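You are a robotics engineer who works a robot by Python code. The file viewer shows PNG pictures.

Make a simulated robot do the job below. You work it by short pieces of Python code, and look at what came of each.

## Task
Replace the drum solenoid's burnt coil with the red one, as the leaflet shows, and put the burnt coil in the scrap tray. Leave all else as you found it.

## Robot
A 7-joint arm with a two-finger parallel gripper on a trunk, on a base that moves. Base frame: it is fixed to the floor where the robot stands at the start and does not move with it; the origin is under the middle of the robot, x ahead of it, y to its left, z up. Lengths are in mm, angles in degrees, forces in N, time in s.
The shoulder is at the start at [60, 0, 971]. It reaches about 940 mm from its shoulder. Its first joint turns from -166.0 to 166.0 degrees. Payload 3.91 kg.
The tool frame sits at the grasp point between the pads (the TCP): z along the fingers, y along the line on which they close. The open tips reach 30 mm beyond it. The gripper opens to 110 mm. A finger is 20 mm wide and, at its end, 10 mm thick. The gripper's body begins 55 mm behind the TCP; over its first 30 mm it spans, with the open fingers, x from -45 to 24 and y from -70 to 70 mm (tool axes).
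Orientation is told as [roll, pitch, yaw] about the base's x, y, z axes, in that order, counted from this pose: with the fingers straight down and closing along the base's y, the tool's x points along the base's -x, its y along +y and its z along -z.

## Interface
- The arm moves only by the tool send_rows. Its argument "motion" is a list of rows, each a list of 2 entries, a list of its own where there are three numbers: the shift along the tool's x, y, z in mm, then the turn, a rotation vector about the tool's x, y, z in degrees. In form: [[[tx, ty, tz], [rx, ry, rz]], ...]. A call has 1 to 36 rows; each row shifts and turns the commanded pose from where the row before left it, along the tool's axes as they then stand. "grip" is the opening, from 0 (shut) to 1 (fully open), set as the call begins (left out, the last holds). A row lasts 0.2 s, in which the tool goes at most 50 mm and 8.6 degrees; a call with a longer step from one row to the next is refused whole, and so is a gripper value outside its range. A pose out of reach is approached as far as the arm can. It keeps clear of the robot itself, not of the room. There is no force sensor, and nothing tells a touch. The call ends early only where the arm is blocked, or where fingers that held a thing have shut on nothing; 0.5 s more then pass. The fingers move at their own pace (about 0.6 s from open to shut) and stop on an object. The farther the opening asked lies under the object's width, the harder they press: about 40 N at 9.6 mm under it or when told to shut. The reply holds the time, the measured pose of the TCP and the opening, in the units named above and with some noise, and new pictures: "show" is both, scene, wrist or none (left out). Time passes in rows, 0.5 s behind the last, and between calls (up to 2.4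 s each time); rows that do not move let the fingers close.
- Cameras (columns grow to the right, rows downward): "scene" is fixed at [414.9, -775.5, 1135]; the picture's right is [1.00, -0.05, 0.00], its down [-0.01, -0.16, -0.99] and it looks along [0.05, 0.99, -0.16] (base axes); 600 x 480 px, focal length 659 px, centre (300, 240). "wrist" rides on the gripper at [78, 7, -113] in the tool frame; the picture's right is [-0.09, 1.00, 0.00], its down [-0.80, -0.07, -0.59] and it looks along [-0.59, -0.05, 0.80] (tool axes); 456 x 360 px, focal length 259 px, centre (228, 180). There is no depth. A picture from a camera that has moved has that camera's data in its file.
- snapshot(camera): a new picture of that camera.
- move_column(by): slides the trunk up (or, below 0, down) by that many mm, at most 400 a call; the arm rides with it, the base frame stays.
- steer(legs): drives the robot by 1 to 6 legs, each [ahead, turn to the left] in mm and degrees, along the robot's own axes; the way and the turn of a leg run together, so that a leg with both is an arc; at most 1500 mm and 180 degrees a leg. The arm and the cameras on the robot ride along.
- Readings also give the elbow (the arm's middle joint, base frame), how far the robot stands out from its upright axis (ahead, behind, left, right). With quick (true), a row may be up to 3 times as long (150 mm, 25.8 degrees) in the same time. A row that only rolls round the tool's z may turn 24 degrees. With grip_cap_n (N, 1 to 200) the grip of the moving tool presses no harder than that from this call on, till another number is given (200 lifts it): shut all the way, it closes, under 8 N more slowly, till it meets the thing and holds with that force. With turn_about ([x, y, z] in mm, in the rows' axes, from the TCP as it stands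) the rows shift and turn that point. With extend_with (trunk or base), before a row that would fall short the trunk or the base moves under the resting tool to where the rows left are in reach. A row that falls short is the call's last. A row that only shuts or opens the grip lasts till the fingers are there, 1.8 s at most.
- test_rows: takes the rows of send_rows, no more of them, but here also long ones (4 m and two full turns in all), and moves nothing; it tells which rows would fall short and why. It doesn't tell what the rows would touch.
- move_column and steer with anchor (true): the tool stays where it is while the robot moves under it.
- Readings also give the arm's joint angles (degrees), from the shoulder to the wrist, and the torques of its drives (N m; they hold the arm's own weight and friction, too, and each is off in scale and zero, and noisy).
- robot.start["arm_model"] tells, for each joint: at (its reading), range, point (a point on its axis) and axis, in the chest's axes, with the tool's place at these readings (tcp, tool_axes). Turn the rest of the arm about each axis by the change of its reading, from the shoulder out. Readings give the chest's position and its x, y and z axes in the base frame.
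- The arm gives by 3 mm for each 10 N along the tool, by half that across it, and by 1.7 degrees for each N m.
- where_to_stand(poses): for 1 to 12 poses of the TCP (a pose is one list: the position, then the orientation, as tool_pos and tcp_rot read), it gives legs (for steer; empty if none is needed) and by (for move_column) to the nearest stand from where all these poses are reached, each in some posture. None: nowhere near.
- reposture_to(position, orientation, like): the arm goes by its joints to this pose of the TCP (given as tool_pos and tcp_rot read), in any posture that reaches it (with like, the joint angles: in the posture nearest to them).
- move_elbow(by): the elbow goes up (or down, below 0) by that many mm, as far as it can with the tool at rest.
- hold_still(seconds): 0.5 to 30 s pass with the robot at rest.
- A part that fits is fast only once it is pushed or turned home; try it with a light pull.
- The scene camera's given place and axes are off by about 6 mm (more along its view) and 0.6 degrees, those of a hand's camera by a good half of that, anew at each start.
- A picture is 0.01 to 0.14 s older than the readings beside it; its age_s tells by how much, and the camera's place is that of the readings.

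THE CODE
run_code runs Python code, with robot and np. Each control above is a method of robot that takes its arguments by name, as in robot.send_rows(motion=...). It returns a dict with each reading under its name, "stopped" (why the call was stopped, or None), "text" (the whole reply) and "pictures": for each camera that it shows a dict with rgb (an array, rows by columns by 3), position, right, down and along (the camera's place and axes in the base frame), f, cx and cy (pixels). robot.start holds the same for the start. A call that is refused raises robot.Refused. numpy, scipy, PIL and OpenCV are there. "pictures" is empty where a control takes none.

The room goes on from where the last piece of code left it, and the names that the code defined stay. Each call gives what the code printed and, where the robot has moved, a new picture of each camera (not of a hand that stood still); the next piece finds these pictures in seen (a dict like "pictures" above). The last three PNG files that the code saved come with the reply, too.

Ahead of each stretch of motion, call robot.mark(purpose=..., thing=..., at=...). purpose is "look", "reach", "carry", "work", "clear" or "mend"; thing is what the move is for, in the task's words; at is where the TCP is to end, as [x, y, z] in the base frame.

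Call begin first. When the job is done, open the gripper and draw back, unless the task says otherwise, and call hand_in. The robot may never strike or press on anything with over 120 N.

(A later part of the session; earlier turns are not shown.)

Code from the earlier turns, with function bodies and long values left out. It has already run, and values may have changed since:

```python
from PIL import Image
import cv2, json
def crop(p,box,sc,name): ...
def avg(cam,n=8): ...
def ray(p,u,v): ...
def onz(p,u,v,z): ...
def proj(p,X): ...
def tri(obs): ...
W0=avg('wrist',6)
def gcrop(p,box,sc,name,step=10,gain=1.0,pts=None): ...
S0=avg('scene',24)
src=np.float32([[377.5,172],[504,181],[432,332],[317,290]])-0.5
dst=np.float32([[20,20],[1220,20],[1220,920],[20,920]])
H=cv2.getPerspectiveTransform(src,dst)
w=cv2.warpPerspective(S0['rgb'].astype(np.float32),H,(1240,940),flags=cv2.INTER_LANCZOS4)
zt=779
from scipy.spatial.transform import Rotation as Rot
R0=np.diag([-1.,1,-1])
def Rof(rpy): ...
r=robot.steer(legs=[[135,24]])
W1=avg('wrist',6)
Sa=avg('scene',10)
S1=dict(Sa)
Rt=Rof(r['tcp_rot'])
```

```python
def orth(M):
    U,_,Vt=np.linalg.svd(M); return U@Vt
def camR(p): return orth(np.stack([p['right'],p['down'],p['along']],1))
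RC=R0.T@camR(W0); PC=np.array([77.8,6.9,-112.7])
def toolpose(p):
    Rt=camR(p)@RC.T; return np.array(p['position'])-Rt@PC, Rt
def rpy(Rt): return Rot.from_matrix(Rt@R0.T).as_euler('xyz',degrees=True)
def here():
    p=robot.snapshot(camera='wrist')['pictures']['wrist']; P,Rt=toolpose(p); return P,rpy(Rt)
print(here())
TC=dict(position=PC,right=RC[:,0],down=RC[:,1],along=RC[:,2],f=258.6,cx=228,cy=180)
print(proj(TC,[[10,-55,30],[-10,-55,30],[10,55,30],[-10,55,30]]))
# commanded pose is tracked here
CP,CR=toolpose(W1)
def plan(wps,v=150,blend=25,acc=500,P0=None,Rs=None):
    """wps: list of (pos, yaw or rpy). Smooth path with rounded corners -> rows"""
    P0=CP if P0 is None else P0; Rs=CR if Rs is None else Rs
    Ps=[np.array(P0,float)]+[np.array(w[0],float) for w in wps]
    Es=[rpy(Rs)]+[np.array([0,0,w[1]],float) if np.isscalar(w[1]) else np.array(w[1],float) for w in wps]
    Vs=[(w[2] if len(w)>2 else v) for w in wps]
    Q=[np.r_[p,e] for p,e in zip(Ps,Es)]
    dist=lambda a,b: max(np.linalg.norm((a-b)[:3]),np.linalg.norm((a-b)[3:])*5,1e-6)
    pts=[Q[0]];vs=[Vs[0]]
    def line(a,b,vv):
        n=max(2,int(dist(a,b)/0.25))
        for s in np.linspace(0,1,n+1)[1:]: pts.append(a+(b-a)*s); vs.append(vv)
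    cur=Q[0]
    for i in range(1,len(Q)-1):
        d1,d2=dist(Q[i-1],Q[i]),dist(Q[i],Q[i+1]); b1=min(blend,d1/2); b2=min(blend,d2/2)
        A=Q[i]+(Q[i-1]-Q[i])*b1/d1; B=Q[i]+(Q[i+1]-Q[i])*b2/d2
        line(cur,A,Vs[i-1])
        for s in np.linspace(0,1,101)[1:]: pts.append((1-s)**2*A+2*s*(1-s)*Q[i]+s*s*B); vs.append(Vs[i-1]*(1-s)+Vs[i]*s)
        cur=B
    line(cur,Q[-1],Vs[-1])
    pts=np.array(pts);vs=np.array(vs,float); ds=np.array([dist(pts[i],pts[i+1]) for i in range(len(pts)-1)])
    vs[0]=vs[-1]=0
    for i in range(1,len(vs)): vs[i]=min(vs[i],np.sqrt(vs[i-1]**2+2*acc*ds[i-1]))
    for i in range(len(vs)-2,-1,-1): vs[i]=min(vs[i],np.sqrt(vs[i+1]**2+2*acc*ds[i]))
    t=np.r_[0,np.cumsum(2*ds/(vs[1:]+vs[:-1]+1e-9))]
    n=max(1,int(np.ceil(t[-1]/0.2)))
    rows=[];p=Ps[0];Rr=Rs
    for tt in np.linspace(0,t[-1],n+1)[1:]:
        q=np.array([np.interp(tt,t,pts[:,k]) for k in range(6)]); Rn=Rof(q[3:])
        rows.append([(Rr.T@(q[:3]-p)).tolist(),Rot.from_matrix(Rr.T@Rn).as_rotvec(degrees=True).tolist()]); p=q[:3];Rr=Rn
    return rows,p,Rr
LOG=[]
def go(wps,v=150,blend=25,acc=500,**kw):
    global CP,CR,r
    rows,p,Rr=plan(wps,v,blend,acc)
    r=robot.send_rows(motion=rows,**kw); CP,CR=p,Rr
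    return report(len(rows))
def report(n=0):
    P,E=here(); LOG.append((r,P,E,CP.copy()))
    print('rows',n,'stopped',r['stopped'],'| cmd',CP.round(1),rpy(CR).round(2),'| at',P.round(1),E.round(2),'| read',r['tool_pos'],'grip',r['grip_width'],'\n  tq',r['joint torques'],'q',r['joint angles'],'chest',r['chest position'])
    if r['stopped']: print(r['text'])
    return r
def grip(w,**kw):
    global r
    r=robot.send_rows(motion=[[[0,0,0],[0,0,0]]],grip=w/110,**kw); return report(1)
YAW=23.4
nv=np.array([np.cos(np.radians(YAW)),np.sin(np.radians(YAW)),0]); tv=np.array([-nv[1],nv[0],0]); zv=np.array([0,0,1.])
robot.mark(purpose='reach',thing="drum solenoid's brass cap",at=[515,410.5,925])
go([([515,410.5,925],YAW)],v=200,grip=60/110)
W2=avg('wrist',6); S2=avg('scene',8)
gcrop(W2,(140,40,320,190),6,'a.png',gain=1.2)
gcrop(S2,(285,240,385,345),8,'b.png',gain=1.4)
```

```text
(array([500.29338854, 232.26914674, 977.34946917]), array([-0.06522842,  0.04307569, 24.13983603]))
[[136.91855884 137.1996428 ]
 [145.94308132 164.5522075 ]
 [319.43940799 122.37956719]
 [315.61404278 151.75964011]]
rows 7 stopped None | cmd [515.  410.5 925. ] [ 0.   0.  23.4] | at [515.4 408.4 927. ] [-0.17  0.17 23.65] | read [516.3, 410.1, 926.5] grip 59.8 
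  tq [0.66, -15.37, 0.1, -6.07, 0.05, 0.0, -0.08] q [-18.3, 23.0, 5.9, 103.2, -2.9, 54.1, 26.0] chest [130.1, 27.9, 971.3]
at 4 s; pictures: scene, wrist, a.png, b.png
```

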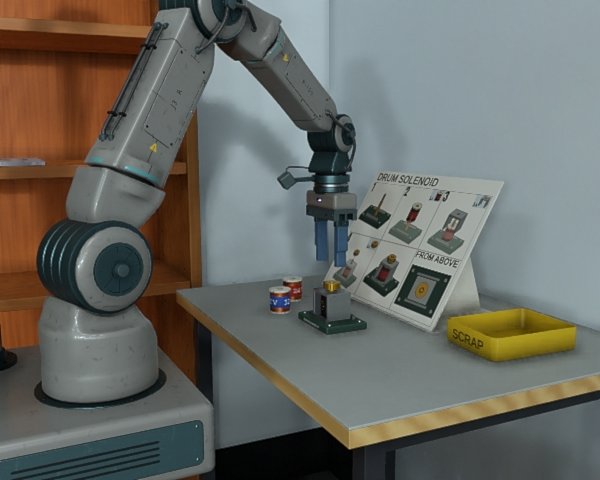

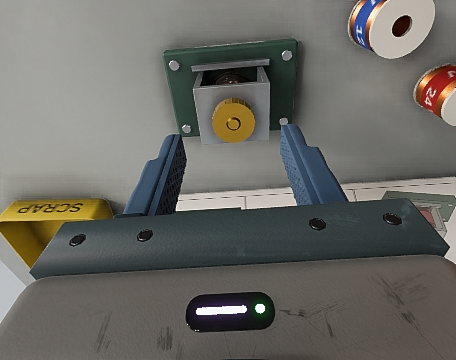

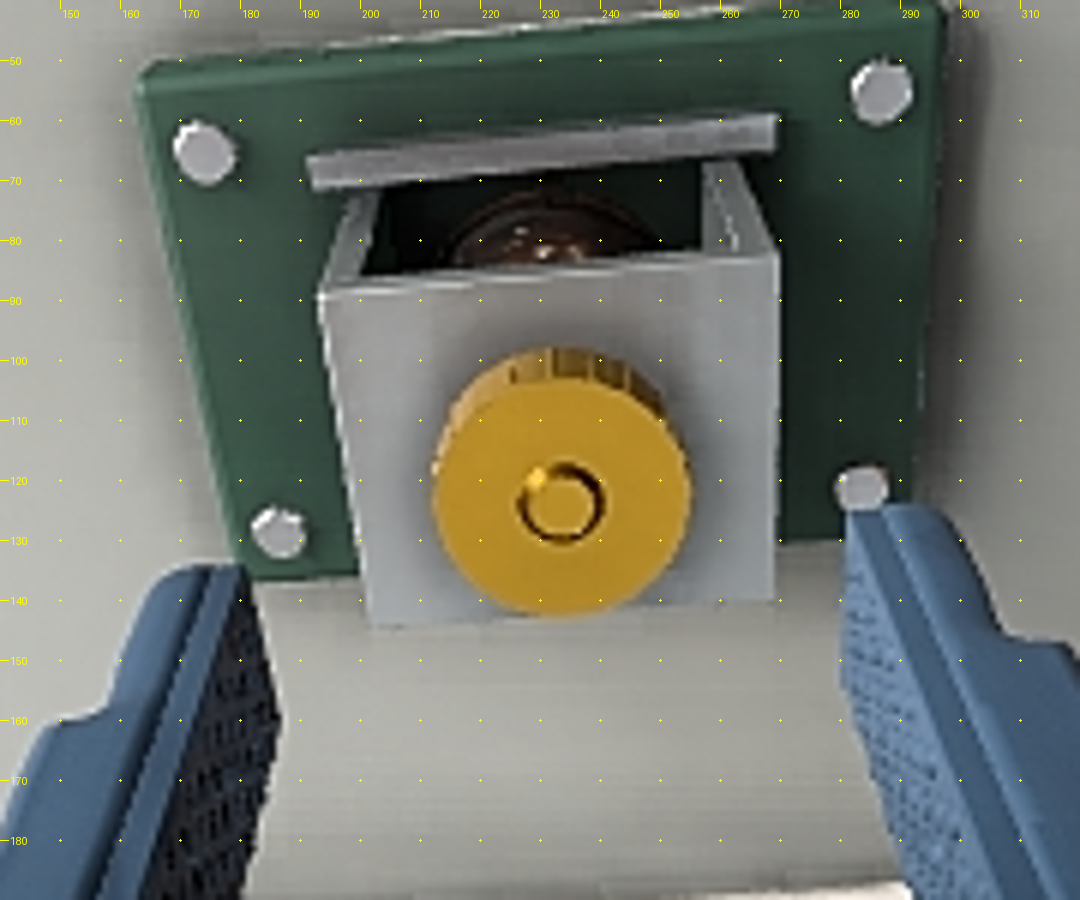

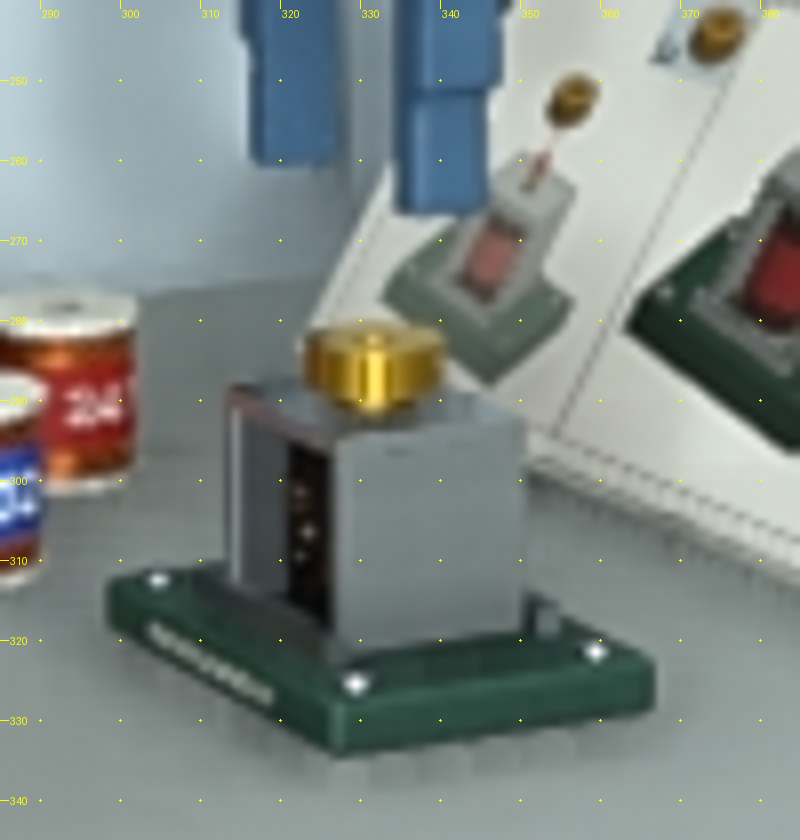

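```python
from scipy.optimize import least_squares
from scipy.ndimage import map_coordinates, gaussian_filter
def mkcam(P,Rm,f=258.6,cx=228,cy=180,rgb=None): return dict(position=P,right=Rm[:,0],down=Rm[:,1],along=Rm[:,2],f=f,cx=cx,cy=cy,rgb=rgb)
rv=lambda x: Rot.from_rotvec(x,degrees=True).as_matrix()
lg=lambda M: Rot.from_matrix(M).as_rotvec(degrees=True)
views=[dict(p=W1,cmd=toolpose(W1),read=([501.6,233.2,978.0],[0,0,24.3]),
            obs=dict(s0=(321.8,117.1),s1=(406.2,111.2),s2=(315.3,160.3),y1=(408.7,136.7))),
       dict(p=W2,cmd=(CP.copy(),CR.copy()),read=(r['tool_pos'],r['tcp_rot']),
            obs=dict(s0=(174.0,65.5),s1=(287.0,55.4),s2=(186.3,129.0),s3=(283.7,121.7),y0=(193.0,88.8),y1=(269.8,82.2),y2=(201.7,144.5),y3=(269.0,139.7),cap=(233.6,122.9)))]
fing=[(-1,1,109.9,(141.7,137.8)),(-1,-1,109.9,(150,163)),(1,1,109.9,(323.2,121.5)),(1,-1,109.9,(319,150)),
      (-1,1,59.8,(180.7,134.2)),(-1,-1,59.8,(186.7,160)),(1,1,59.8,(281,125)),(1,-1,59.8,(279.8,154))]
sobs=dict(s0=(329.5,325.2),s1=(304.8,312.2),s2=(359.5,321.3),cap=(331.85,282.6),y0=(327.2,294.4),y1=(313.3,288.2),y2=(350.6,292.4))
def model(m):
    cx,cy,yaw,zs,a,b,zy,ya,yb,zc,dn,dt=m
    n=np.array([np.cos(np.radians(yaw)),np.sin(np.radians(yaw)),0]);t=np.array([-n[1],n[0],0]);c=np.array([cx,cy,0])
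    L={}
    for i,(sn,st) in enumerate([(-1,-1),(-1,1),(1,-1),(1,1)]):
        L['s%d'%i]=c+sn*a*n+st*b*t+zs*zv; L['y%d'%i]=c+(sn*ya+dn)*n+(st*yb+dt)*t+zy*zv
    L['cap']=c+zc*zv; return L
def BA(verbose=True):
    global PCc,RCc,M,SC,TCc,OFF,sol
    def unpack(x): return x[:6],x[6:18],x[18:24],x[24:30],x[30:32],x[32:].reshape(-1,6)
    P1=views[0]['cmd'][0]
    def res(x,show=False):
        e,m,se,off,fw,ps=unpack(x); pc=PC+e[:3]; rc=rv(e[3:])@RC; L=model(m); out=[e[:3]/3,e[3:]/0.35,se[:3]/6,se[3:]/0.6,m[10:]/0.5,(fw-[10,30])/[0.7,0.5],off[3:]/0.2]
        tc=mkcam(pc,rc)
        for sy,sx,w,uv in fing:
            d=proj(tc,[sx*fw[0],sy*w/2,fw[1]])-uv; out.append(d/0.5)
            if show: print('f',d.round(1),end=' ')
        for vw,d in zip(views,ps):
            P=P1+rv(off[3:])@(vw['cmd'][0]-P1)+off[:3]+d[:3]; Rt=rv(d[3:])@rv(off[3:])@vw['cmd'][1]
            k=vw.get('loose',1)
            out+= [d[:3]/0.4/k,d[3:]/0.12/k]
            Pm,Rm=toolpose(vw['p']); out+=[(Pm-P)/0.9,lg(Rm@Rt.T)/0.15,(np.array(vw['read'][0])-P)/0.6,lg(Rof(vw['read'][1])@Rt.T)/0.1]
            c=mkcam(P+Rt@pc,Rt@rc,rgb=vw['p']['rgb']); vw['cam']=c; vw['P']=P; vw['R']=Rt
            if show: print('\nview',P.round(1),rpy(Rt).round(2),d.round(2))
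            for k,uv in vw['obs'].items():
                dd=proj(c,L[k])-uv; out.append(dd/0.3)
                if show: print(k,dd.round(1),end=' ')
        sc=mkcam(S0['position']+se[:3],rv(se[3:])@camR(S0),659.4,300,240)
        for k,uv in sobs.items():
            dd=proj(sc,L[k])-uv; out.append(dd/0.3)
            if show: print('S',k,dd.round(1),end=' ')
        res.sc=sc
        return np.concatenate([np.ravel(o) for o in out])
    x0=np.r_[np.zeros(6),515,410.5,23.4,794.5,31,49.5,845,24,30,859,0,0,np.zeros(12),10,30,np.zeros(6*len(views))]
    sol=least_squares(res,x0); res(sol.x,verbose); e,M,se,OFF,fw,ps=unpack(sol.x)
    sd=np.sqrt(np.diag(np.linalg.inv(sol.jac.T@sol.jac)))
    PCc=PC+e[:3]; RCc=rv(e[3:])@RC; SC=res.sc; TCc=mkcam(PCc,RCc)
    print('\ncost',sol.cost,'\ne',e.round(2),sd[:6].round(2),'\nM',M.round(2),sd[6:18].round(2),'\noff',OFF.round(2),'fw',fw.round(2))
np.set_printoptions(suppress=True,linewidth=160)
print(r['tcp_rot'])
BA()
c=views[1]['cam']
print('cap dia',np.linalg.norm(onz(c,212,124,M[9])-onz(c,255.2,121,M[9])))
for w in (29.9,39.9):
    print(proj(SC,[views[1]['P']+views[1]['R']@np.array([sx*10,sy*w,30]) for sx in(-1,1) for sy in (-1,1)]).round(1))
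print('table corner',tri([(SC,349.3,427.3),(mkcam(np.array([422.5,36,978.5])+R0@PCc,R0@RCc),187,137.5)]))
gcrop(W2,(330,0,456,140),7,'a.png',gain=1.1)
```

```text
[0.0, 0.1, 23.7]
f [-0.5 -0.5] f [-0.4  0.5] f [-0.1  0.3] f [ 0.3 -0. ] f [ 0.8 -0.3] f [0.6 0.5] f [-0.5  0.4] f [-0.2 -0.8] 
view [501.4 232.5 978.3] [-0.01  0.03 24.24] [-0.11  0.35 -0.14  0.06 -0.02 -0.03]
s0 [-0.1 -0.1] s1 [-0.1  0.1] s2 [-0.1 -0.2] y1 [0.4 0.2] 
view [515.8 410.  926.2] [-0.04  0.1  23.65] [ 0.11 -0.35  0.14 -0.07  0.05  0.12]
s0 [ 0.1 -0.1] s1 [-0.1  0. ] s2 [0.  0.1] s3 [ 0.  -0.1] y0 [-0.1 -0.1] y1 [-0.2  0. ] y2 [0.2 0.1] y3 [-0.1 -0.1] cap [0.1 0.1] S s0 [-0.2  0.2] S s1 [-0.  -0.5] S s2 [ 0.1 -0.2] S cap [-0.1  0.1] S y0 [0.3 0.5] S y1 [-0.1  0. ] S y2 [ 0.  -0.2] 
cost 23.583869891314485 
e [-0.24 -2.43 -0.56 -0.12  0.03  0.2 ] [0.52 0.45 0.65 0.13 0.19 0.12] 
M [519.31 413.3   23.09 791.06  31.14  50.39 841.13  23.9   28.87 855.25  -0.04  -0.1 ] [0.68 0.55 0.16 1.28 0.17 0.22 1.21 0.16 0.19 1.21 0.23 0.17] 
off [ 1.18 -0.14  1.08 -0.    0.03  0.13] fw [ 9.58 29.97]
cap dia 32.9178064731661
[[342.9 263.8]
 [327.2 258.2]
 [333.2 264.7]
 [317.8 259.1]]
[[345.7 264.7]
 [324.7 257.3]
 [335.9 265.7]
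 [315.3 258.2]]
table corner (array([501.72827963, -28.72583592, 776.94014548]), [array([-0.9,  0.5]), array([0.2, 0.9])])
at 4 s; pictures: a.png
```

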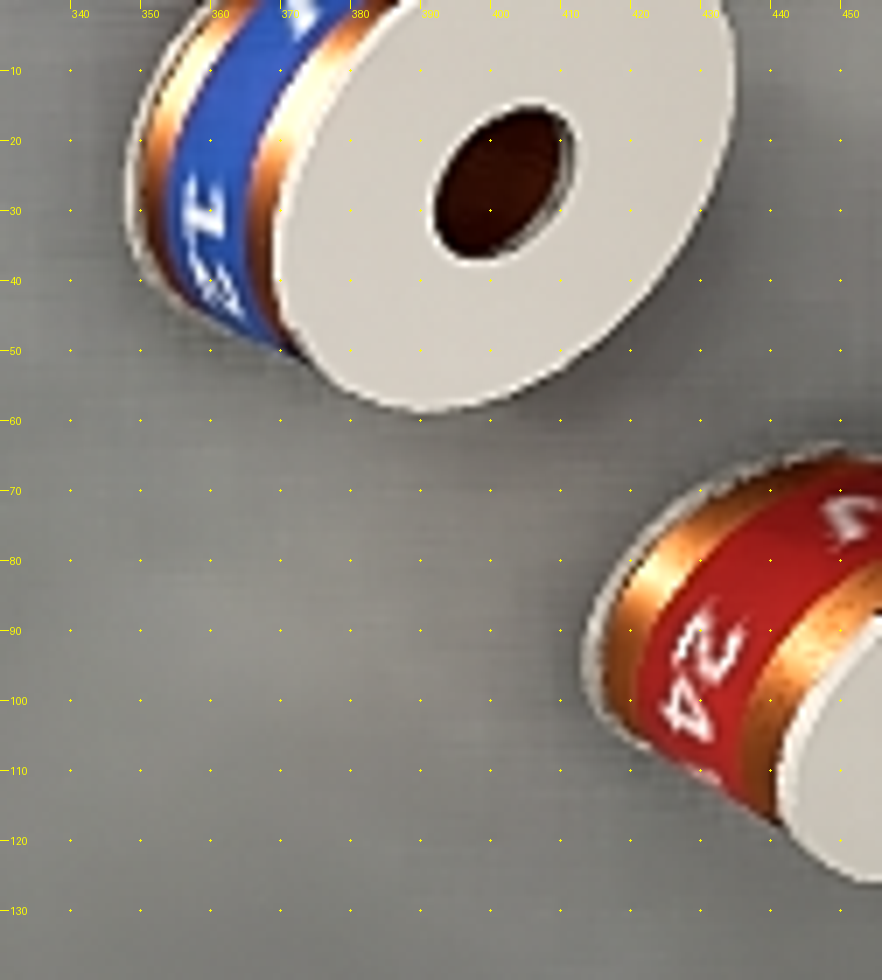

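```python
import inspect
views[0]['sf']=[(-1,259.3,351.05),(1,247.5,312.8)]
views[1]['sf']=[(-1,266.8,340.05),(1,260.8,321.6)]
def sfing(sc,P,Rt,w,sy):
    q=proj(sc,[P+Rt@np.array([sx*9.5,sy*(w/2+k),30]) for sx in (-1,1) for k in (0,8.5)])
    return np.array([q[:,1].max(),(q[:,0].max()+q[:,0].min())/2])
views[0]['w']=109.9; views[1]['w']=59.8
def BA(verbose=True):
    global PCc,RCc,M,SC,TCc,OFF,sol
    def unpack(x): return x[:6],x[6:18],x[18:24],x[24:30],x[30:32],x[32:].reshape(-1,6)
    P1=views[0]['cmd'][0]
    def res(x,show=False):
        e,m,se,off,fw,ps=unpack(x); pc=PC+e[:3]; rc=rv(e[3:])@RC; L=model(m); out=[e[:3]/3,e[3:]/0.35,se[:3]/6,se[3:]/0.6,m[10:]/0.5,(fw-[10,30])/[0.7,0.5],off[3:]/0.2]
        tc=mkcam(pc,rc)
        sc=mkcam(S0['position']+se[:3],rv(se[3:])@camR(S0),659.4,300,240)
        for sy,sx,w,uv in fing:
            d=proj(tc,[sx*fw[0],sy*w/2,fw[1]])-uv; out.append(d/0.5)
            if show: print('f',d.round(1),end=' ')
        for vw,d in zip(views,ps):
            P=P1+rv(off[3:])@(vw['cmd'][0]-P1)+off[:3]+d[:3]; Rt=rv(d[3:])@rv(off[3:])@vw['cmd'][1]
            k=vw.get('loose',1)
            out+= [d[:3]/0.4/k,d[3:]/0.12/k]
            Pm,Rm=toolpose(vw['p']); out+=[(Pm-P)/0.9,lg(Rm@Rt.T)/0.15,(np.array(vw['read'][0])-P)/0.6,lg(Rof(vw['read'][1])@Rt.T)/0.1]
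            c=mkcam(P+Rt@pc,Rt@rc,rgb=vw['p']['rgb']); vw['cam']=c; vw['P']=P; vw['R']=Rt
            if show: print('\nview',P.round(1),rpy(Rt).round(2),d.round(2))
            for k,uv in vw['obs'].items():
                dd=proj(c,L[k])-uv; out.append(dd/0.3)
                if show: print(k,dd.round(1),end=' ')
            for sy,vv,uu in vw.get('sf',[]):
                dd=sfing(sc,P,Rt,vw['w'],sy)-[vv,uu]; out.append(dd/0.4)
                if show: print('sf',dd.round(1),end=' ')
        for k,uv in sobs.items():
            dd=proj(sc,L[k])-uv; out.append(dd/0.3)
            if show: print('S',k,dd.round(1),end=' ')
        res.sc=sc
        return np.concatenate([np.ravel(o) for o in out])
    x0=np.r_[np.zeros(6),515,410.5,23.4,794.5,31,49.5,845,24,30,859,0,0,np.zeros(12),10,30,np.zeros(6*len(views))]
    sol=least_squares(res,x0); res(sol.x,verbose); e,M,se,OFF,fw,ps=unpack(sol.x)
    sd=np.sqrt(np.diag(np.linalg.inv(sol.jac.T@sol.jac)))
    PCc=PC+e[:3]; RCc=rv(e[3:])@RC; SC=res.sc; TCc=mkcam(PCc,RCc)
    print('\ncost',sol.cost,'\ne',e.round(2),sd[:6].round(2),'\nM',M.round(2),sd[6:18].round(2),'\noff',OFF.round(2),'fw',fw.round(2),'se',se.round(2))
BA()
c=views[1]['cam']
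print('blue top',tri([(SC,279.7,288.9),(c,402,26)]))
# base bottom corner height
b=onz(c,162.7,55,M[3]-2); print(b)
for z in (774,776,778,780): print(z,proj(SC,[b[0],b[1],z]))
```

```text
f [-0.4 -0.5] f [-0.2  0.5] f [-0.3  0.2] f [ 0.1 -0.1] f [ 0.9 -0.3] f [0.7 0.5] f [-0.6  0.4] f [-0.3 -0.9] 
view [501.3 232.7 978.3] [ 0.01  0.01 24.25] [-0.14  0.54 -0.15  0.09 -0.03 -0.02]
s0 [ 0. -0.] s1 [-0.2  0.1] s2 [-0.  -0.2] y1 [0.4 0.2] sf [ 0.1 -0.3] sf [-0.4  0.6] 
view [515.9 409.8 926.2] [-0.07  0.12 23.65] [ 0.14 -0.54  0.15 -0.1   0.05  0.12]
s0 [-0.1 -0.1] s1 [-0.  -0.1] s2 [-0.1  0.1] s3 [ 0.  -0.1] y0 [-0.1 -0.1] y1 [-0.2  0. ] y2 [0.2 0.1] y3 [-0.1 -0.1] cap [0.2 0.2] sf [ 0.1 -0.5] sf [-0.4  0.1] S s0 [-0.   0.2] S s1 [ 0.1 -0.4] S s2 [ 0.1 -0.2] S cap [-0.2  0.2] S y0 [0.3 0.6] S y1 [-0.1  0.1] S y2 [-0.1 -0.2] 
cost 29.681251373179787 
e [ 0.   -2.8  -1.25 -0.24 -0.01  0.17] [0.5  0.41 0.58 0.12 0.18 0.11] 
M [518.59 412.91  23.11 793.75  30.94  50.06 843.69  23.71  28.61 857.64  -0.12  -0.14] [0.56 0.53 0.16 0.78 0.15 0.18 0.69 0.14 0.15 0.75 0.22 0.17] 
off [ 1.18 -0.15  1.09 -0.01  0.03  0.13] fw [ 9.6  29.49] se [-2.59  1.99 -4.   -0.03  0.19  0.28]
blue top (array([423.32570482, 509.00828774, 824.45803008]), [array([-0., -0.]), array([-0.,  0.])])
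[505.02092476 343.43018827 791.75289381]
774 [327.26725468 338.10492604]
776 [327.27110933 337.01182803]
778 [327.2749661  335.91812749]
780 [327.278825  334.8238239]
at 4 s; pictures: none, as the robot has not moved
```

```python
P1=views[0]['cmd'][0].copy(); Ro=rv(OFF[3:]); o=OFF[:3].copy()
for vw in views: vw['cmd']=(P1+Ro@(vw['cmd'][0]-P1)+o,Ro@vw['cmd'][1])
CP,CR=views[1]['cmd'][0].copy(),views[1]['cmd'][1].copy()
YAW=23.1
nv=np.array([np.cos(np.radians(YAW)),np.sin(np.radians(YAW)),0]); tv=np.array([-nv[1],nv[0],0])
C0=np.array([518.6,412.9,0])
def L(n,t,z): return C0+n*nv+t*tv+z*zv
def toL(P): P=np.array(P,float)-C0; return np.array([P@nv,P@tv,P[2]]).round(2)
robot.mark(purpose='reach',thing="drum solenoid's brass cap",at=L(0,0,876).tolist())
go([(L(0,0,900),YAW),(L(0,0,876),YAW)],v=70,acc=200)
W3=avg('wrist',6); S3=avg('scene',8); r3=r
gcrop(W3,(130,50,340,210),5.5,'a.png',gain=1.2)
gcrop(S3,(285,250,385,345),9,'b.png',gain=1.4)
c=mkcam(CP+CR@PCc,CR@RCc)
print({k:proj(c,v).round(1) for k,v in model(M).items()})
```

```text
rows 6 stopped None | cmd [518.6 412.9 876. ] [ 0.   0.  23.1] | at [519.2 412.8 876.4] [-0.12  0.18 23.26] | read [519.0, 413.7, 877.4] grip 59.8 
  tq [0.54, -16.68, 0.08, -5.36, -0.05, -0.03, 0.0] q [-18.8, 27.7, 5.4, 105.1, -3.5, 47.5, 27.0] chest [130.1, 28.0, 971.3]
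{'s0': array([158.6,  77. ]), 'y0': array([179.4, 109.5]), 's1': array([297.5,  63.4]), 'y1': array([277.8, 100.5]), 's2': array([176.4, 150.7]), 'y2': array([193.2, 175.3]), 's3': array([292.5, 141.1]), 'y3': array([276.2, 168.8]), 'cap': array([232.1, 152.8])}
at 6 s; pictures: scene, wrist, a.png, b.png
```

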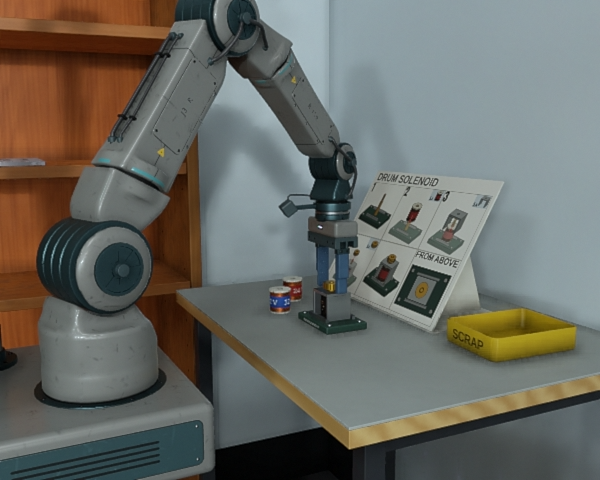

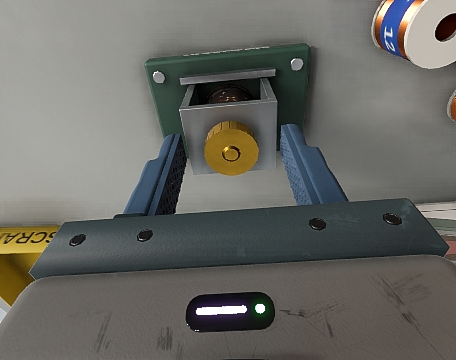

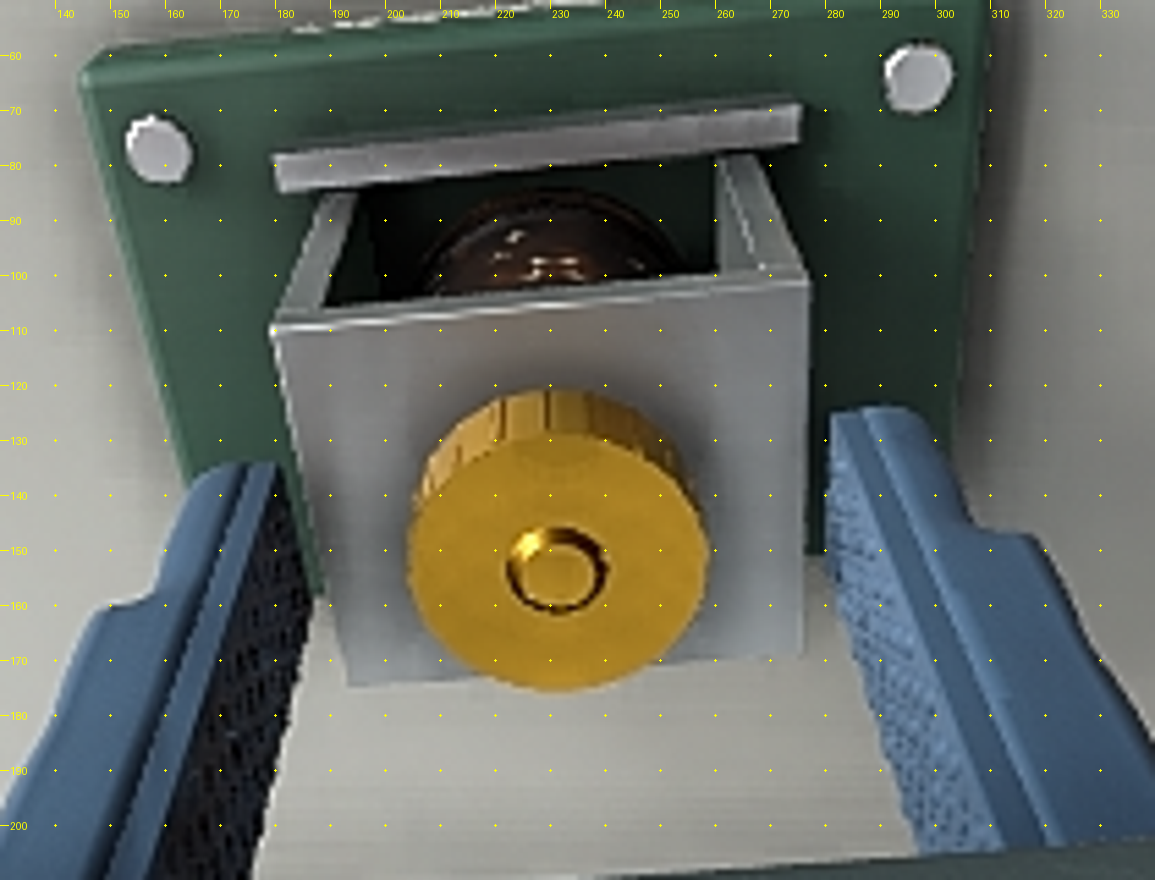

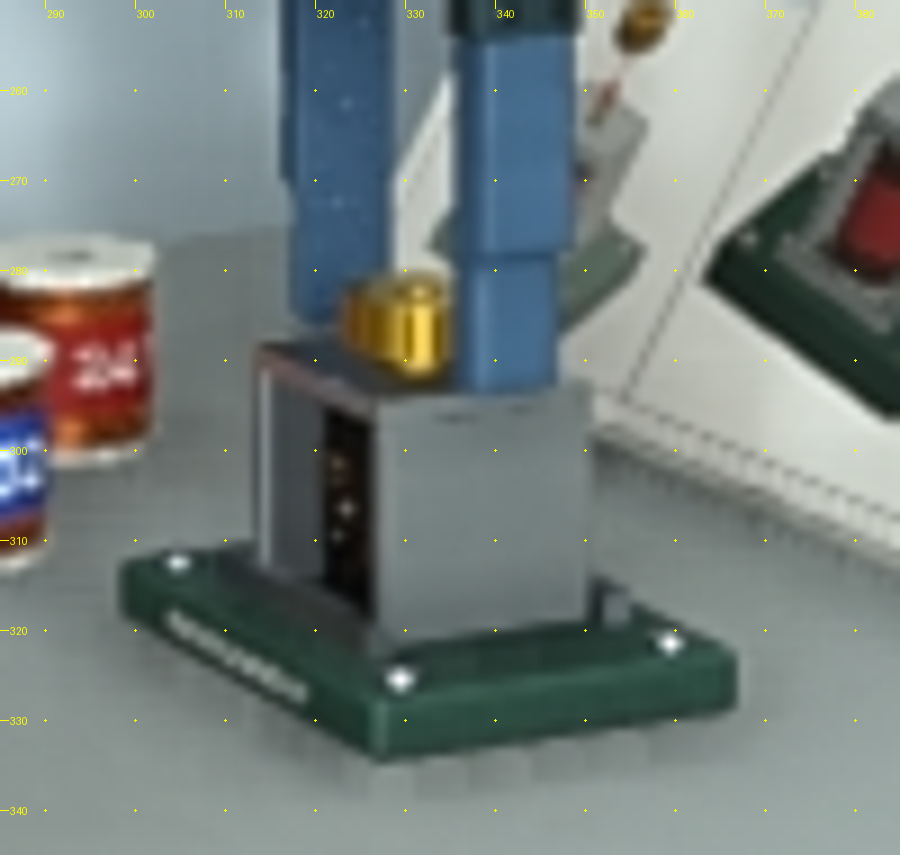

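```python
views.append(dict(p=W3,cmd=(CP.copy(),CR.copy()),read=(r['tool_pos'],r['tcp_rot']),w=59.8,sf=[(-1,293.7,341.0)],
    obs=dict(s0=(158.7,77.4),s1=(297.0,64.3),y0=(179.0,110.0),y1=(277.2,100.7),y2=(193.2,174.7),y3=(275.8,168.4),cap=(231.6,153.0))))
robot.mark(purpose='work',thing="pull the brass cap off the drum solenoid's post",at=L(0,0,898).tolist())
grip(0,grip_cap_n=40)
W4=avg('wrist',4)
go([(L(0,0,898),YAW)],v=25,acc=100)
W5=avg('wrist',6); S5=avg('scene',8)
gcrop(W4,(130,50,340,210),4,'c.png',gain=1.2)
gcrop(W5,(130,50,340,210),5.5,'a.png',gain=1.2)
gcrop(S5,(285,250,385,345),9,'b.png',gain=1.4)
```

```text
rows 1 stopped None | cmd [518.6 412.9 876. ] [ 0.   0.  23.1] | at [519.1 412.9 876.2] [ 0.05 -0.05 23.2 ] | read [519.1, 413.3, 877.3] grip 30.7 
  tq [0.81, -16.63, 0.72, -5.53, 0.18, -0.01, -0.09] q [-18.7, 27.6, 5.5, 105.3, -3.4, 47.3, 26.9] chest [130.0, 27.9, 971.3]
rows 6 stopped stopped in row 6: the held thing left the tool; the commanded pose is now the measured one | cmd [518.6 412.9 898. ] [ 0.   0.  23.1] | at [518.3 413.2 898.4] [-0.   -0.25 23.11] | read [517.0, 412.8, 899.1] grip 0.0 
  tq [0.08, -16.33, 0.0, -5.98, -0.13, 0.15, 0.03] q [-18.7, 25.6, 5.6, 104.3, -3.2, 50.1, 26.8] chest [129.9, 27.9, 971.4]
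clock: 8.7
tool_pos: [517.0, 412.8, 899.1]
tcp_rot: [0.1, -0.3, 23.1]
grip_width: 0.0
joint angles: [-18.7, 25.6, 5.6, 104.3, -3.2, 50.1, 26.8]
joint torques: [0.08, -16.33, 0.0, -5.98, -0.13, 0.15, 0.03]
elbow: [325.8, 189.1, 1296.8]
joints allow a turn about the tool's z of: [200.0, -250.0]
trunk travel left (down, up): [-416.0, 194.0]
robot x, y, heading: [130.9, 27.3, 24.3]
stands out: [569.0, 250.0, 261.0, 258.0]
chest position: [129.9, 27.9, 971.4]
chest axes: [[0.9117, 0.4108, 0.0001], [-0.4108, 0.9117, -0.0001], [-0.0001, 0.0001, 1.0]]
stopped in row 6: the held thing left the tool; the commanded pose is now the measured one
at 9 s; pictures: scene, wrist, c.png, a.png, b.png
```

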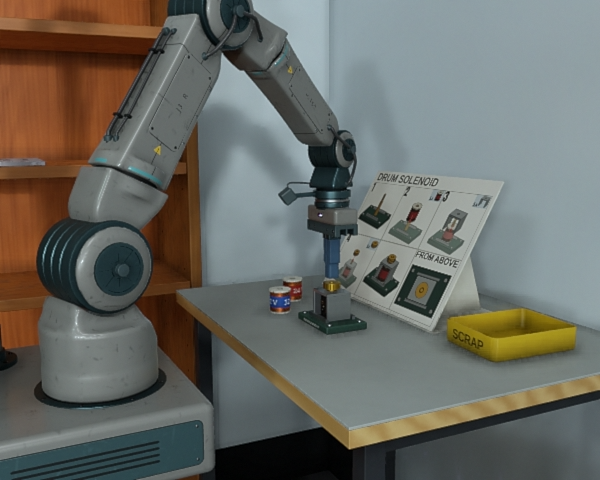

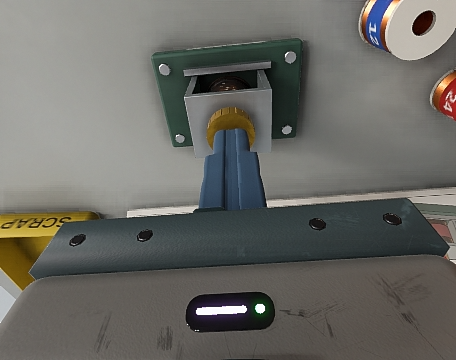

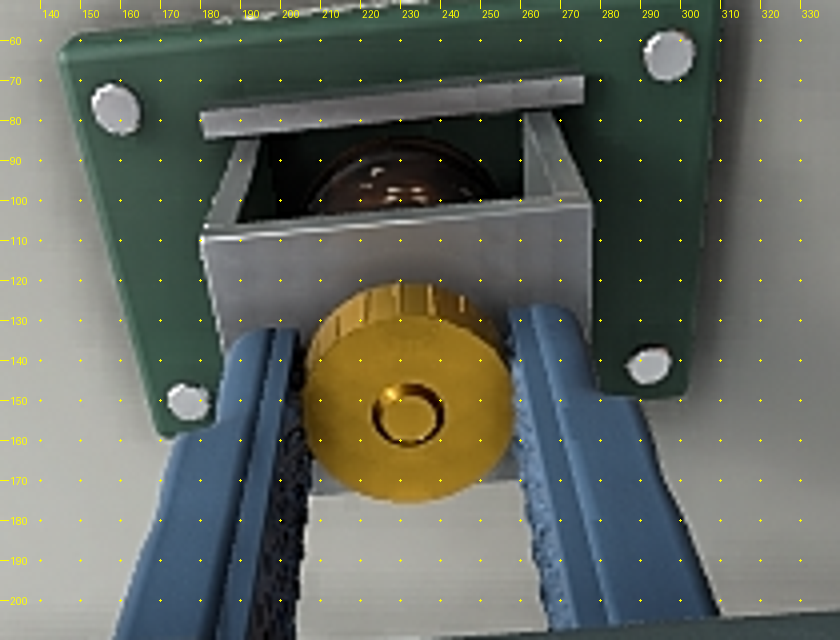

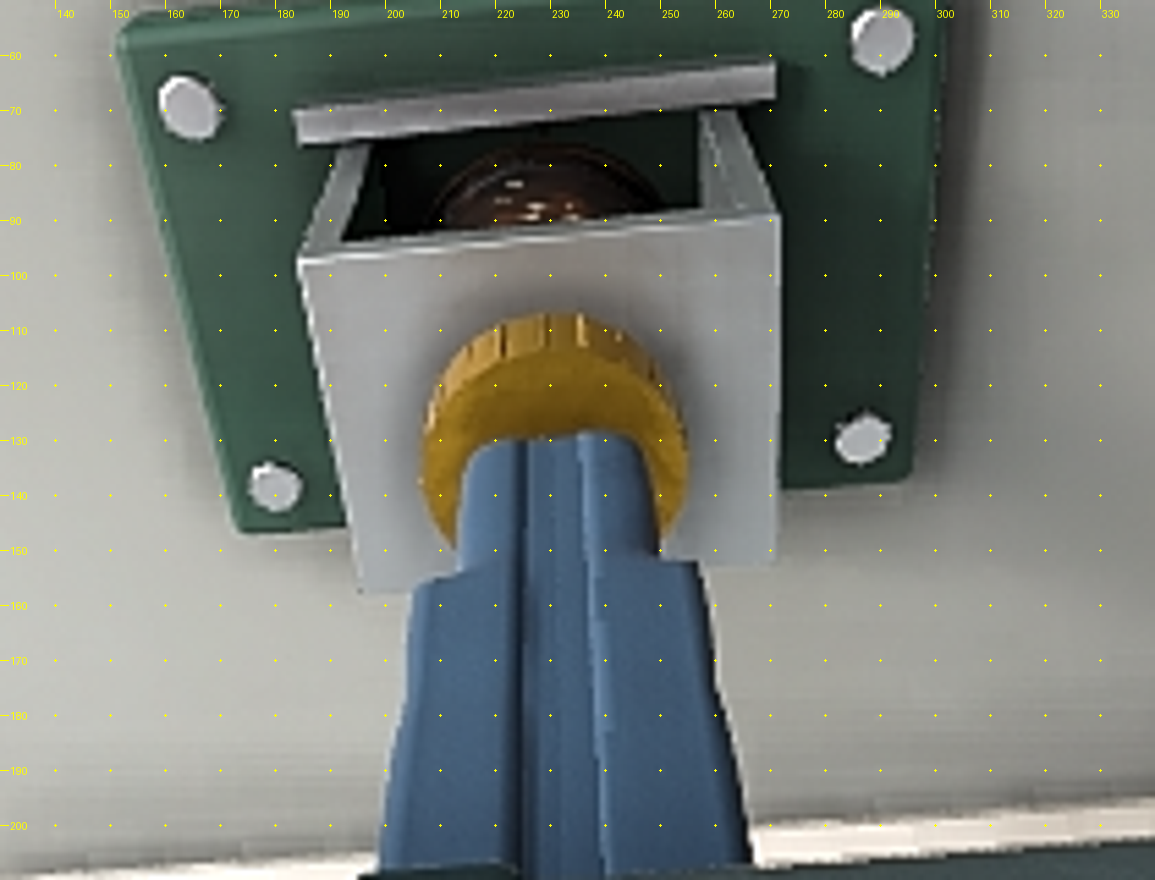

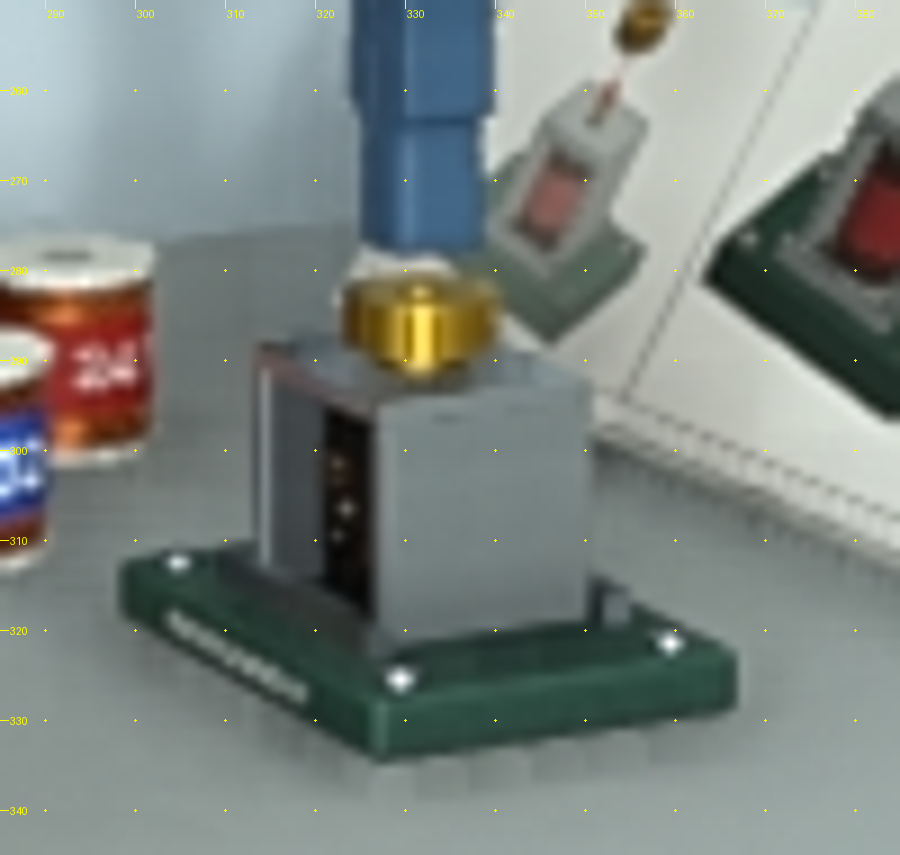

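```python
for l in LOG[-3:]: print(l[0]['clock'],l[0]['grip_width'])
print(LOG[-2][0]['text'])
S5=avg('scene',24)
def side(ps,box,sc,name,gain=1.3):
    ims=[Image.fromarray(np.clip(np.asarray(p['rgb'] if isinstance(p,dict) else p)*gain,0,255).astype(np.uint8)).crop(box) for p in ps]
    ims=[i.resize((int(i.width*sc),int(i.height*sc)),Image.LANCZOS) for i in ims]
    o=Image.new('RGB',(sum(i.width for i in ims),ims[0].height))
    for k,i in enumerate(ims): o.paste(i,(k*i.width,0))
    o.save(name)
side([S0,S5,(S5['rgb']-S0['rgb'])*3+100],(292,272,372,342),6,'a.png')
side([W3,W4,(W4['rgb']-W3['rgb'])*1.5+100],(145,50,315,185),3.3,'b.png')
a=S0['rgb'][228:292,330:384]; bg=np.median(a.reshape(-1,3),0); a=a/bg
red=(a[...,0]-a[...,1])*1500+128
side([np.clip((a-0.2)*280,0,255),np.dstack([red]*3),np.clip((a-0.85)*1200,0,255)],(0,0,54,64),10,'c.png',1)
```

```text
5.8 59.8
6.9 30.7
8.7 0.0
clock: 6.9
tool_pos: [519.1, 413.3, 877.3]
tcp_rot: [0.0, -0.1, 23.3]
grip_width: 30.7
joint angles: [-18.7, 27.6, 5.5, 105.3, -3.4, 47.3, 26.9]
joint torques: [0.81, -16.63, 0.72, -5.53, 0.18, -0.01, -0.09]
elbow: [336.2, 196.6, 1293.6]
joints allow a turn about the tool's z of: [200.0, -250.0]
trunk travel left (down, up): [-416.0, 194.0]
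robot x, y, heading: [130.9, 27.3, 24.2]
stands out: [571.0, 250.0, 261.0, 258.0]
chest position: [130.0, 27.9, 971.3]
chest axes: [[0.9118, 0.4105, 0.0], [-0.4105, 0.9118, -0.0001], [0.0, 0.0001, 1.0]]
at 9 s; pictures: a.png, b.png, c.png
```

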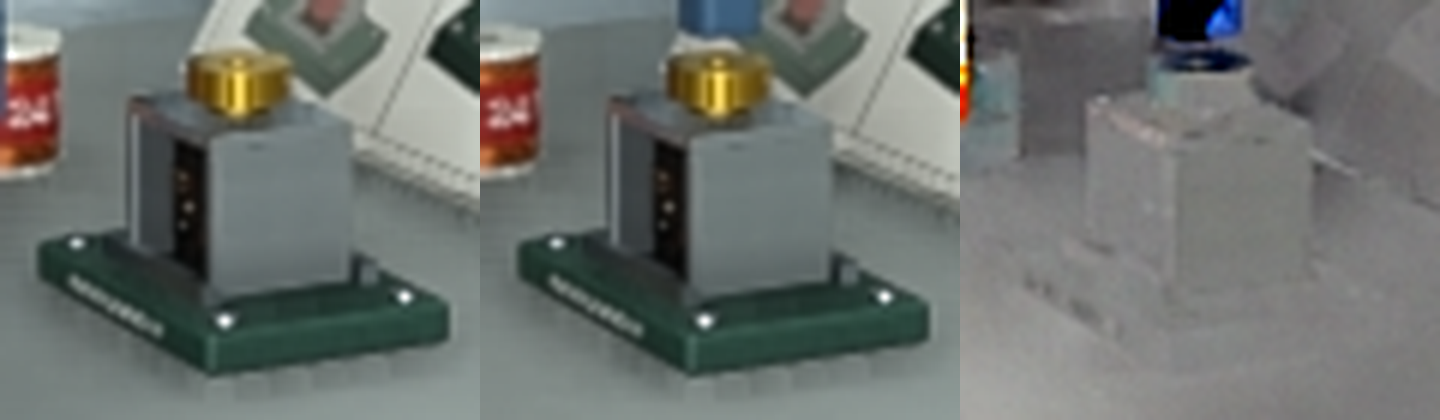

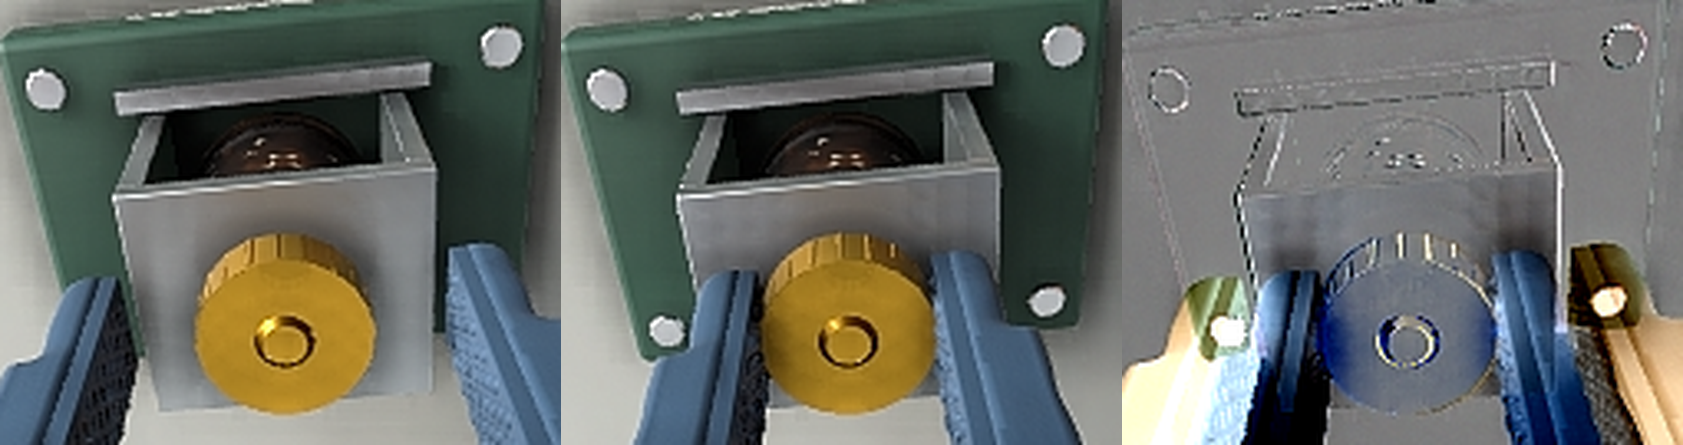

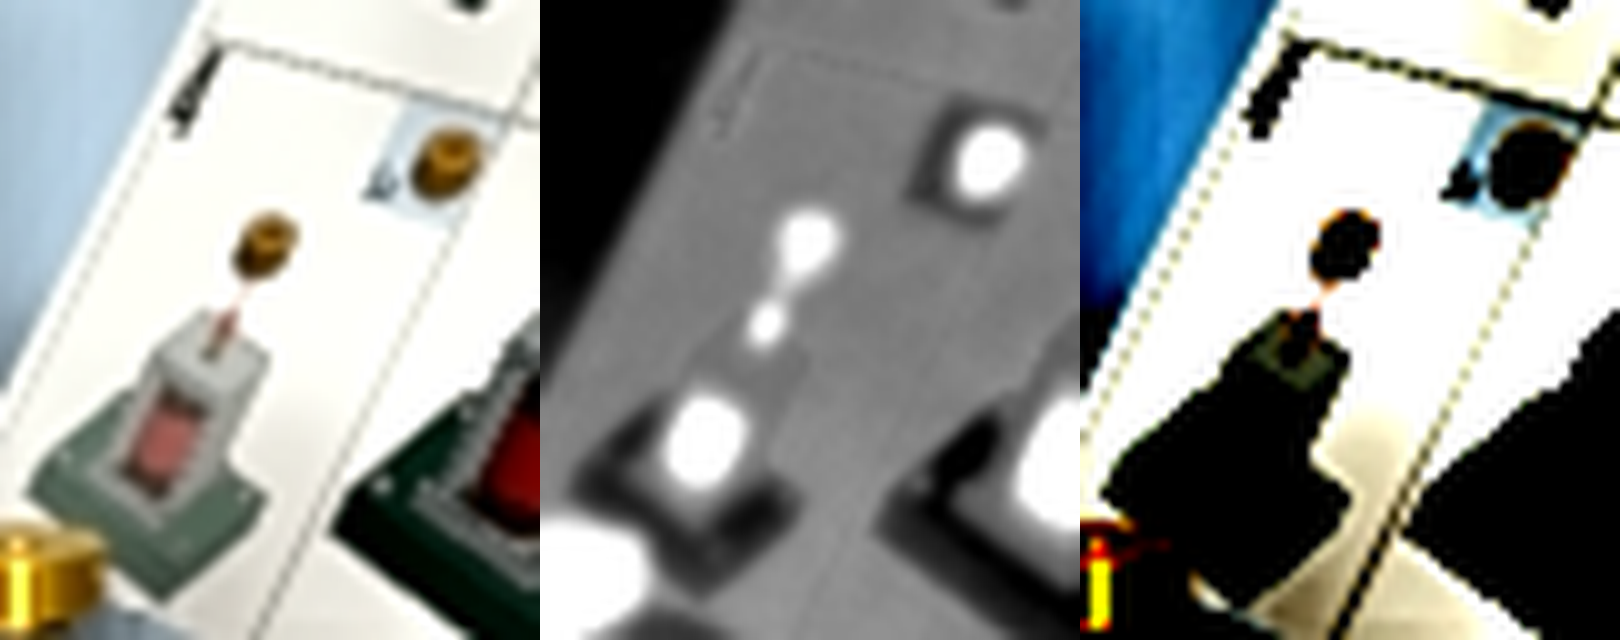

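```python
from scipy import ndimage as ndi
def screw(p,uv,rad=9):
    g=p['rgb'][...,0]*0.5+p['rgb'][...,2]*0.2+p['rgb'][...,1]*0.3
    uv=np.array(uv,float)
    for it in range(2):
        xs=np.arange(-rad,rad+.01,0.2); U,V=np.meshgrid(uv[0]+xs,uv[1]+xs)
        a=map_coordinates(g,[V-0.5,U-0.5],order=1); c=len(xs)//2
        hi=np.median(a[c-8:c+9,c-8:c+9]); lo=np.percentile(a,25)
        if hi-lo<40: return None
        lab,_=ndi.label(a>(hi+lo)/2)
        if lab[c,c]==0: return None
        m=lab==lab[c,c]
        if m[0].any() or m[-1].any() or m[:,0].any() or m[:,-1].any(): return None
        uv=np.array([U[m].mean(),V[m].mean()])
    return uv,m.sum()*0.04
def camat(P,Rt,rgb=None): return mkcam(P+Rt@PCc,Rt@RCc,rgb=rgb)
def screws(p,P,Rt,use=(0,1,2,3)):
    c=camat(P,Rt); Lm=model(M); o={}
    for i in use:
        X=Lm['s%d'%i]; uv=proj(c,X)
        if not(8<uv[0]<448 and 8<uv[1]<200): continue
        q=screw(p,uv,10)
        if q is None: continue
        th=np.linspace(0,2*np.pi,40); e=proj(c,X+np.stack([np.cos(th),np.sin(th),0*th],1)); A=cv2.contourArea(e.astype(np.float32))
        rr=np.sqrt(q[1]/A)
        if 4.25<rr<4.8: o['s%d'%i]=q[0]
        else: print('rej',i,rr)
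    return o
for vw in views:
    o=screws(vw['p'],*vw['cmd']); print({k:(v.round(2),vw['obs'].get(k)) for k,v in o.items()}); vw['obs'].update(o)
r4=LOG[-2][0]; r5=LOG[-1][0]
o=screws(W4,L(0,0,876),Rof([0,0,YAW])); print(o); o.update(y0=(180,109.8),y1=(278,100.8),cap=(232.3,152.8))
views.append(dict(p=W4,cmd=(L(0,0,876),Rof([0,0,YAW])),read=(r4['tool_pos'],r4['tcp_rot']),obs=o,loose=2))
o=screws(W5,CP,CR); print(o); o.update(y0=(184,97.7),y1=(272,89),y2=(195.5,158),y3=(271,152.4))
views.append(dict(p=W5,cmd=(CP.copy(),CR.copy()),read=(r5['tool_pos'],r5['tcp_rot']),obs=o,loose=4))
BA()
```

```text
{'s0': (array([321.43, 117.01]), (321.8, 117.1)), 's1': (array([406.03, 111.12]), (406.2, 111.2)), 's2': (array([314.99, 160.12]), (315.3, 160.3))}
{'s0': (array([173.86,  65.45]), (174.0, 65.5)), 's1': (array([286.86,  55.32]), (287.0, 55.4)), 's2': (array([186.45, 128.84]), (186.3, 129.0))}
rej 0 4.236917192385472
{'s1': (array([296.79,  64.15]), (297.0, 64.3))}
{'s0': array([158.80821991,  77.3424839 ]), 's1': array([297.16469869,  63.86277873]), 's2': array([176.95579366, 150.56897236]), 's3': array([292.4679011 , 141.54367582])}
{'s0': array([164.13914939,  69.66419489]), 's1': array([290.31047177,  57.17429642]), 's2': array([179.82139438, 138.6136897 ]), 's3': array([286.94110056, 130.0274907 ])}
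f [-0.3 -0.5] f [-0.1  0.6] f [-0.4  0.2] f [ 0.  -0.1] f [ 0.9 -0.3] f [0.7 0.5] f [-0.7  0.4] f [-0.4 -0.9] 
view [501.5 232.9 978.5] [ 0.01 -0.01 24.28] [-0.22  0.55 -0.35  0.1  -0.03 -0.06]
s0 [0.2 0. ] s1 [-0.3  0.1] s2 [ 0.1 -0.1] y1 [0.3 0.1] sf [ 0.1 -0.3] sf [-0.4  0.5] 
view [516.1 410.  926.4] [-0.07  0.09 23.68] [ 0.32 -0.58 -0.06 -0.1   0.04  0.09]
s0 [ 0. -0.] s1 [ 0. -0.] s2 [-0.2  0.3] s3 [-0.  -0.1] y0 [-0.1 -0. ] y1 [-0.1  0. ] y2 [ 0.1 -0.1] y3 [-0.  -0.3] cap [0.1 0.3] sf [ 0.1 -0.5] sf [-0.4  0.1] 
view [518.5 413.2 876.8] [-0.05  0.05 23.21] [-0.07  0.12  0.31 -0.07  0.03  0.05]
s0 [-0.  -0.1] s1 [ 0.1 -0.2] y0 [ 0.2 -0.3] y1 [0.1 0.2] y2 [-0.3  0.2] y3 [-0.   0.2] cap [-0.  -0.1] sf [-0.  -0.6] 
view [518.6 412.8 876.8] [ 0.02 -0.04 23.23] [ 0.02 -0.31  0.31  0.03 -0.02  0.07]
s0 [ 0.3 -0.1] s1 [0.2 0. ] s2 [-0.2  0.1] s3 [-0.1 -0.3] y0 [-0.1 -0.1] y1 [0.  0.1] cap [-0.   0.1] 
view [518.  413.1 898.9] [ 0.04 -0.29 23.16] [-0.58 -0.01  0.42  0.14 -0.24  0.  ]
s0 [-0.   0.1] s1 [ 0.1 -0. ] s2 [0.  0.2] s3 [-0.1 -0.3] y0 [-0.1 -0.2] y1 [-0.3  0.3] y2 [0.4 0.3] y3 [ 0.1 -0.2] S s0 [0.  0.2] S s1 [ 0.1 -0.4] S s2 [ 0.2 -0.2] S cap [-0.1  0.3] S y0 [0.4 0.6] S y1 [-0.1  0.1] S y2 [-0.2 -0.2] 
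cost 49.39738554944899 
e [ 0.37 -2.64 -1.32 -0.21 -0.12  0.2 ] [0.43 0.3  0.53 0.08 0.15 0.11] 
M [519.09 413.09  23.16 793.99  30.99  50.07 843.9   23.63  28.71 857.7   -0.33  -0.04] [0.37 0.3  0.12 0.6  0.11 0.15 0.54 0.1  0.11 0.57 0.2  0.09] 
off [ 0.2   0.19  0.44  0.01 -0.01  0.06] fw [ 9.62 29.42] se [-2.81  2.14 -3.78 -0.04  0.1   0.27]
at 9 s; pictures: none, as the robot has not moved
```

```python
CP,CR=views[-1]['P'].copy(),views[-1]['R'].copy()
C0=np.array([518.9,413.0,0])
def locate(p,rr,use=(0,1,2,3),extra=None,show=True):
    o=screws(p,CP,CR,use); o.update(extra or {}); Lm=model(M); Pm,Rm=toolpose(p)
    def res(d):
        P=CP+d[:3]; Rt=rv(d[3:])@CR; c=camat(P,Rt)
        return np.concatenate([(Pm-P)/0.9,lg(Rm@Rt.T)/0.1,(np.array(rr['tool_pos'])-P)/0.6,lg(Rof(rr['tcp_rot'])@Rt.T)/0.08]+[(proj(c,Lm[k])-uv)/0.2 for k,uv in o.items()])
    s=least_squares(res,np.zeros(6)); P=CP+s.x[:3]; Rt=rv(s.x[3:])@CR
    if show: print('located',toL(P),rpy(Rt).round(2),'cmd',toL(CP),'n',list(o),'cost',round(s.cost,1))
    return P,Rt
robot.mark(purpose='mend',thing="grip the brass cap again after the fingers slid off",at=L(0,0,876.3).tolist())
go([(L(0,0,893),YAW,10),(L(0,0,876.3),YAW,40)],acc=150,blend=3,grip=46/110)
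W6=avg('wrist',4); locate(W6,r)
gcrop(W6,(130,50,340,210),5.5,'a.png',gain=1.2,pts=[proj(TCc,[0,0,18.6])])
```

```text
rows 6 stopped None | cmd [518.9 413.  876.3] [ 0.   0.  23.1] | at [519.3 413.4 875.3] [-0.   -0.18 23.26] | read [519.3, 413.6, 876.7] grip 45.6 
  tq [-0.23, -16.13, 0.34, -5.79, -0.1, -0.07, 0.06] q [-18.9, 27.7, 5.4, 105.2, -3.5, 47.1, 27.1] chest [130.0, 27.9, 971.3]
rej 3 2.914749272520512
located [  0.42   0.82 876.39] [ 0.07 -0.25 23.17] cmd [  0.    0.  876.3] n ['s0', 's1'] cost 3.2
at 11 s; pictures: scene, wrist, a.png
```

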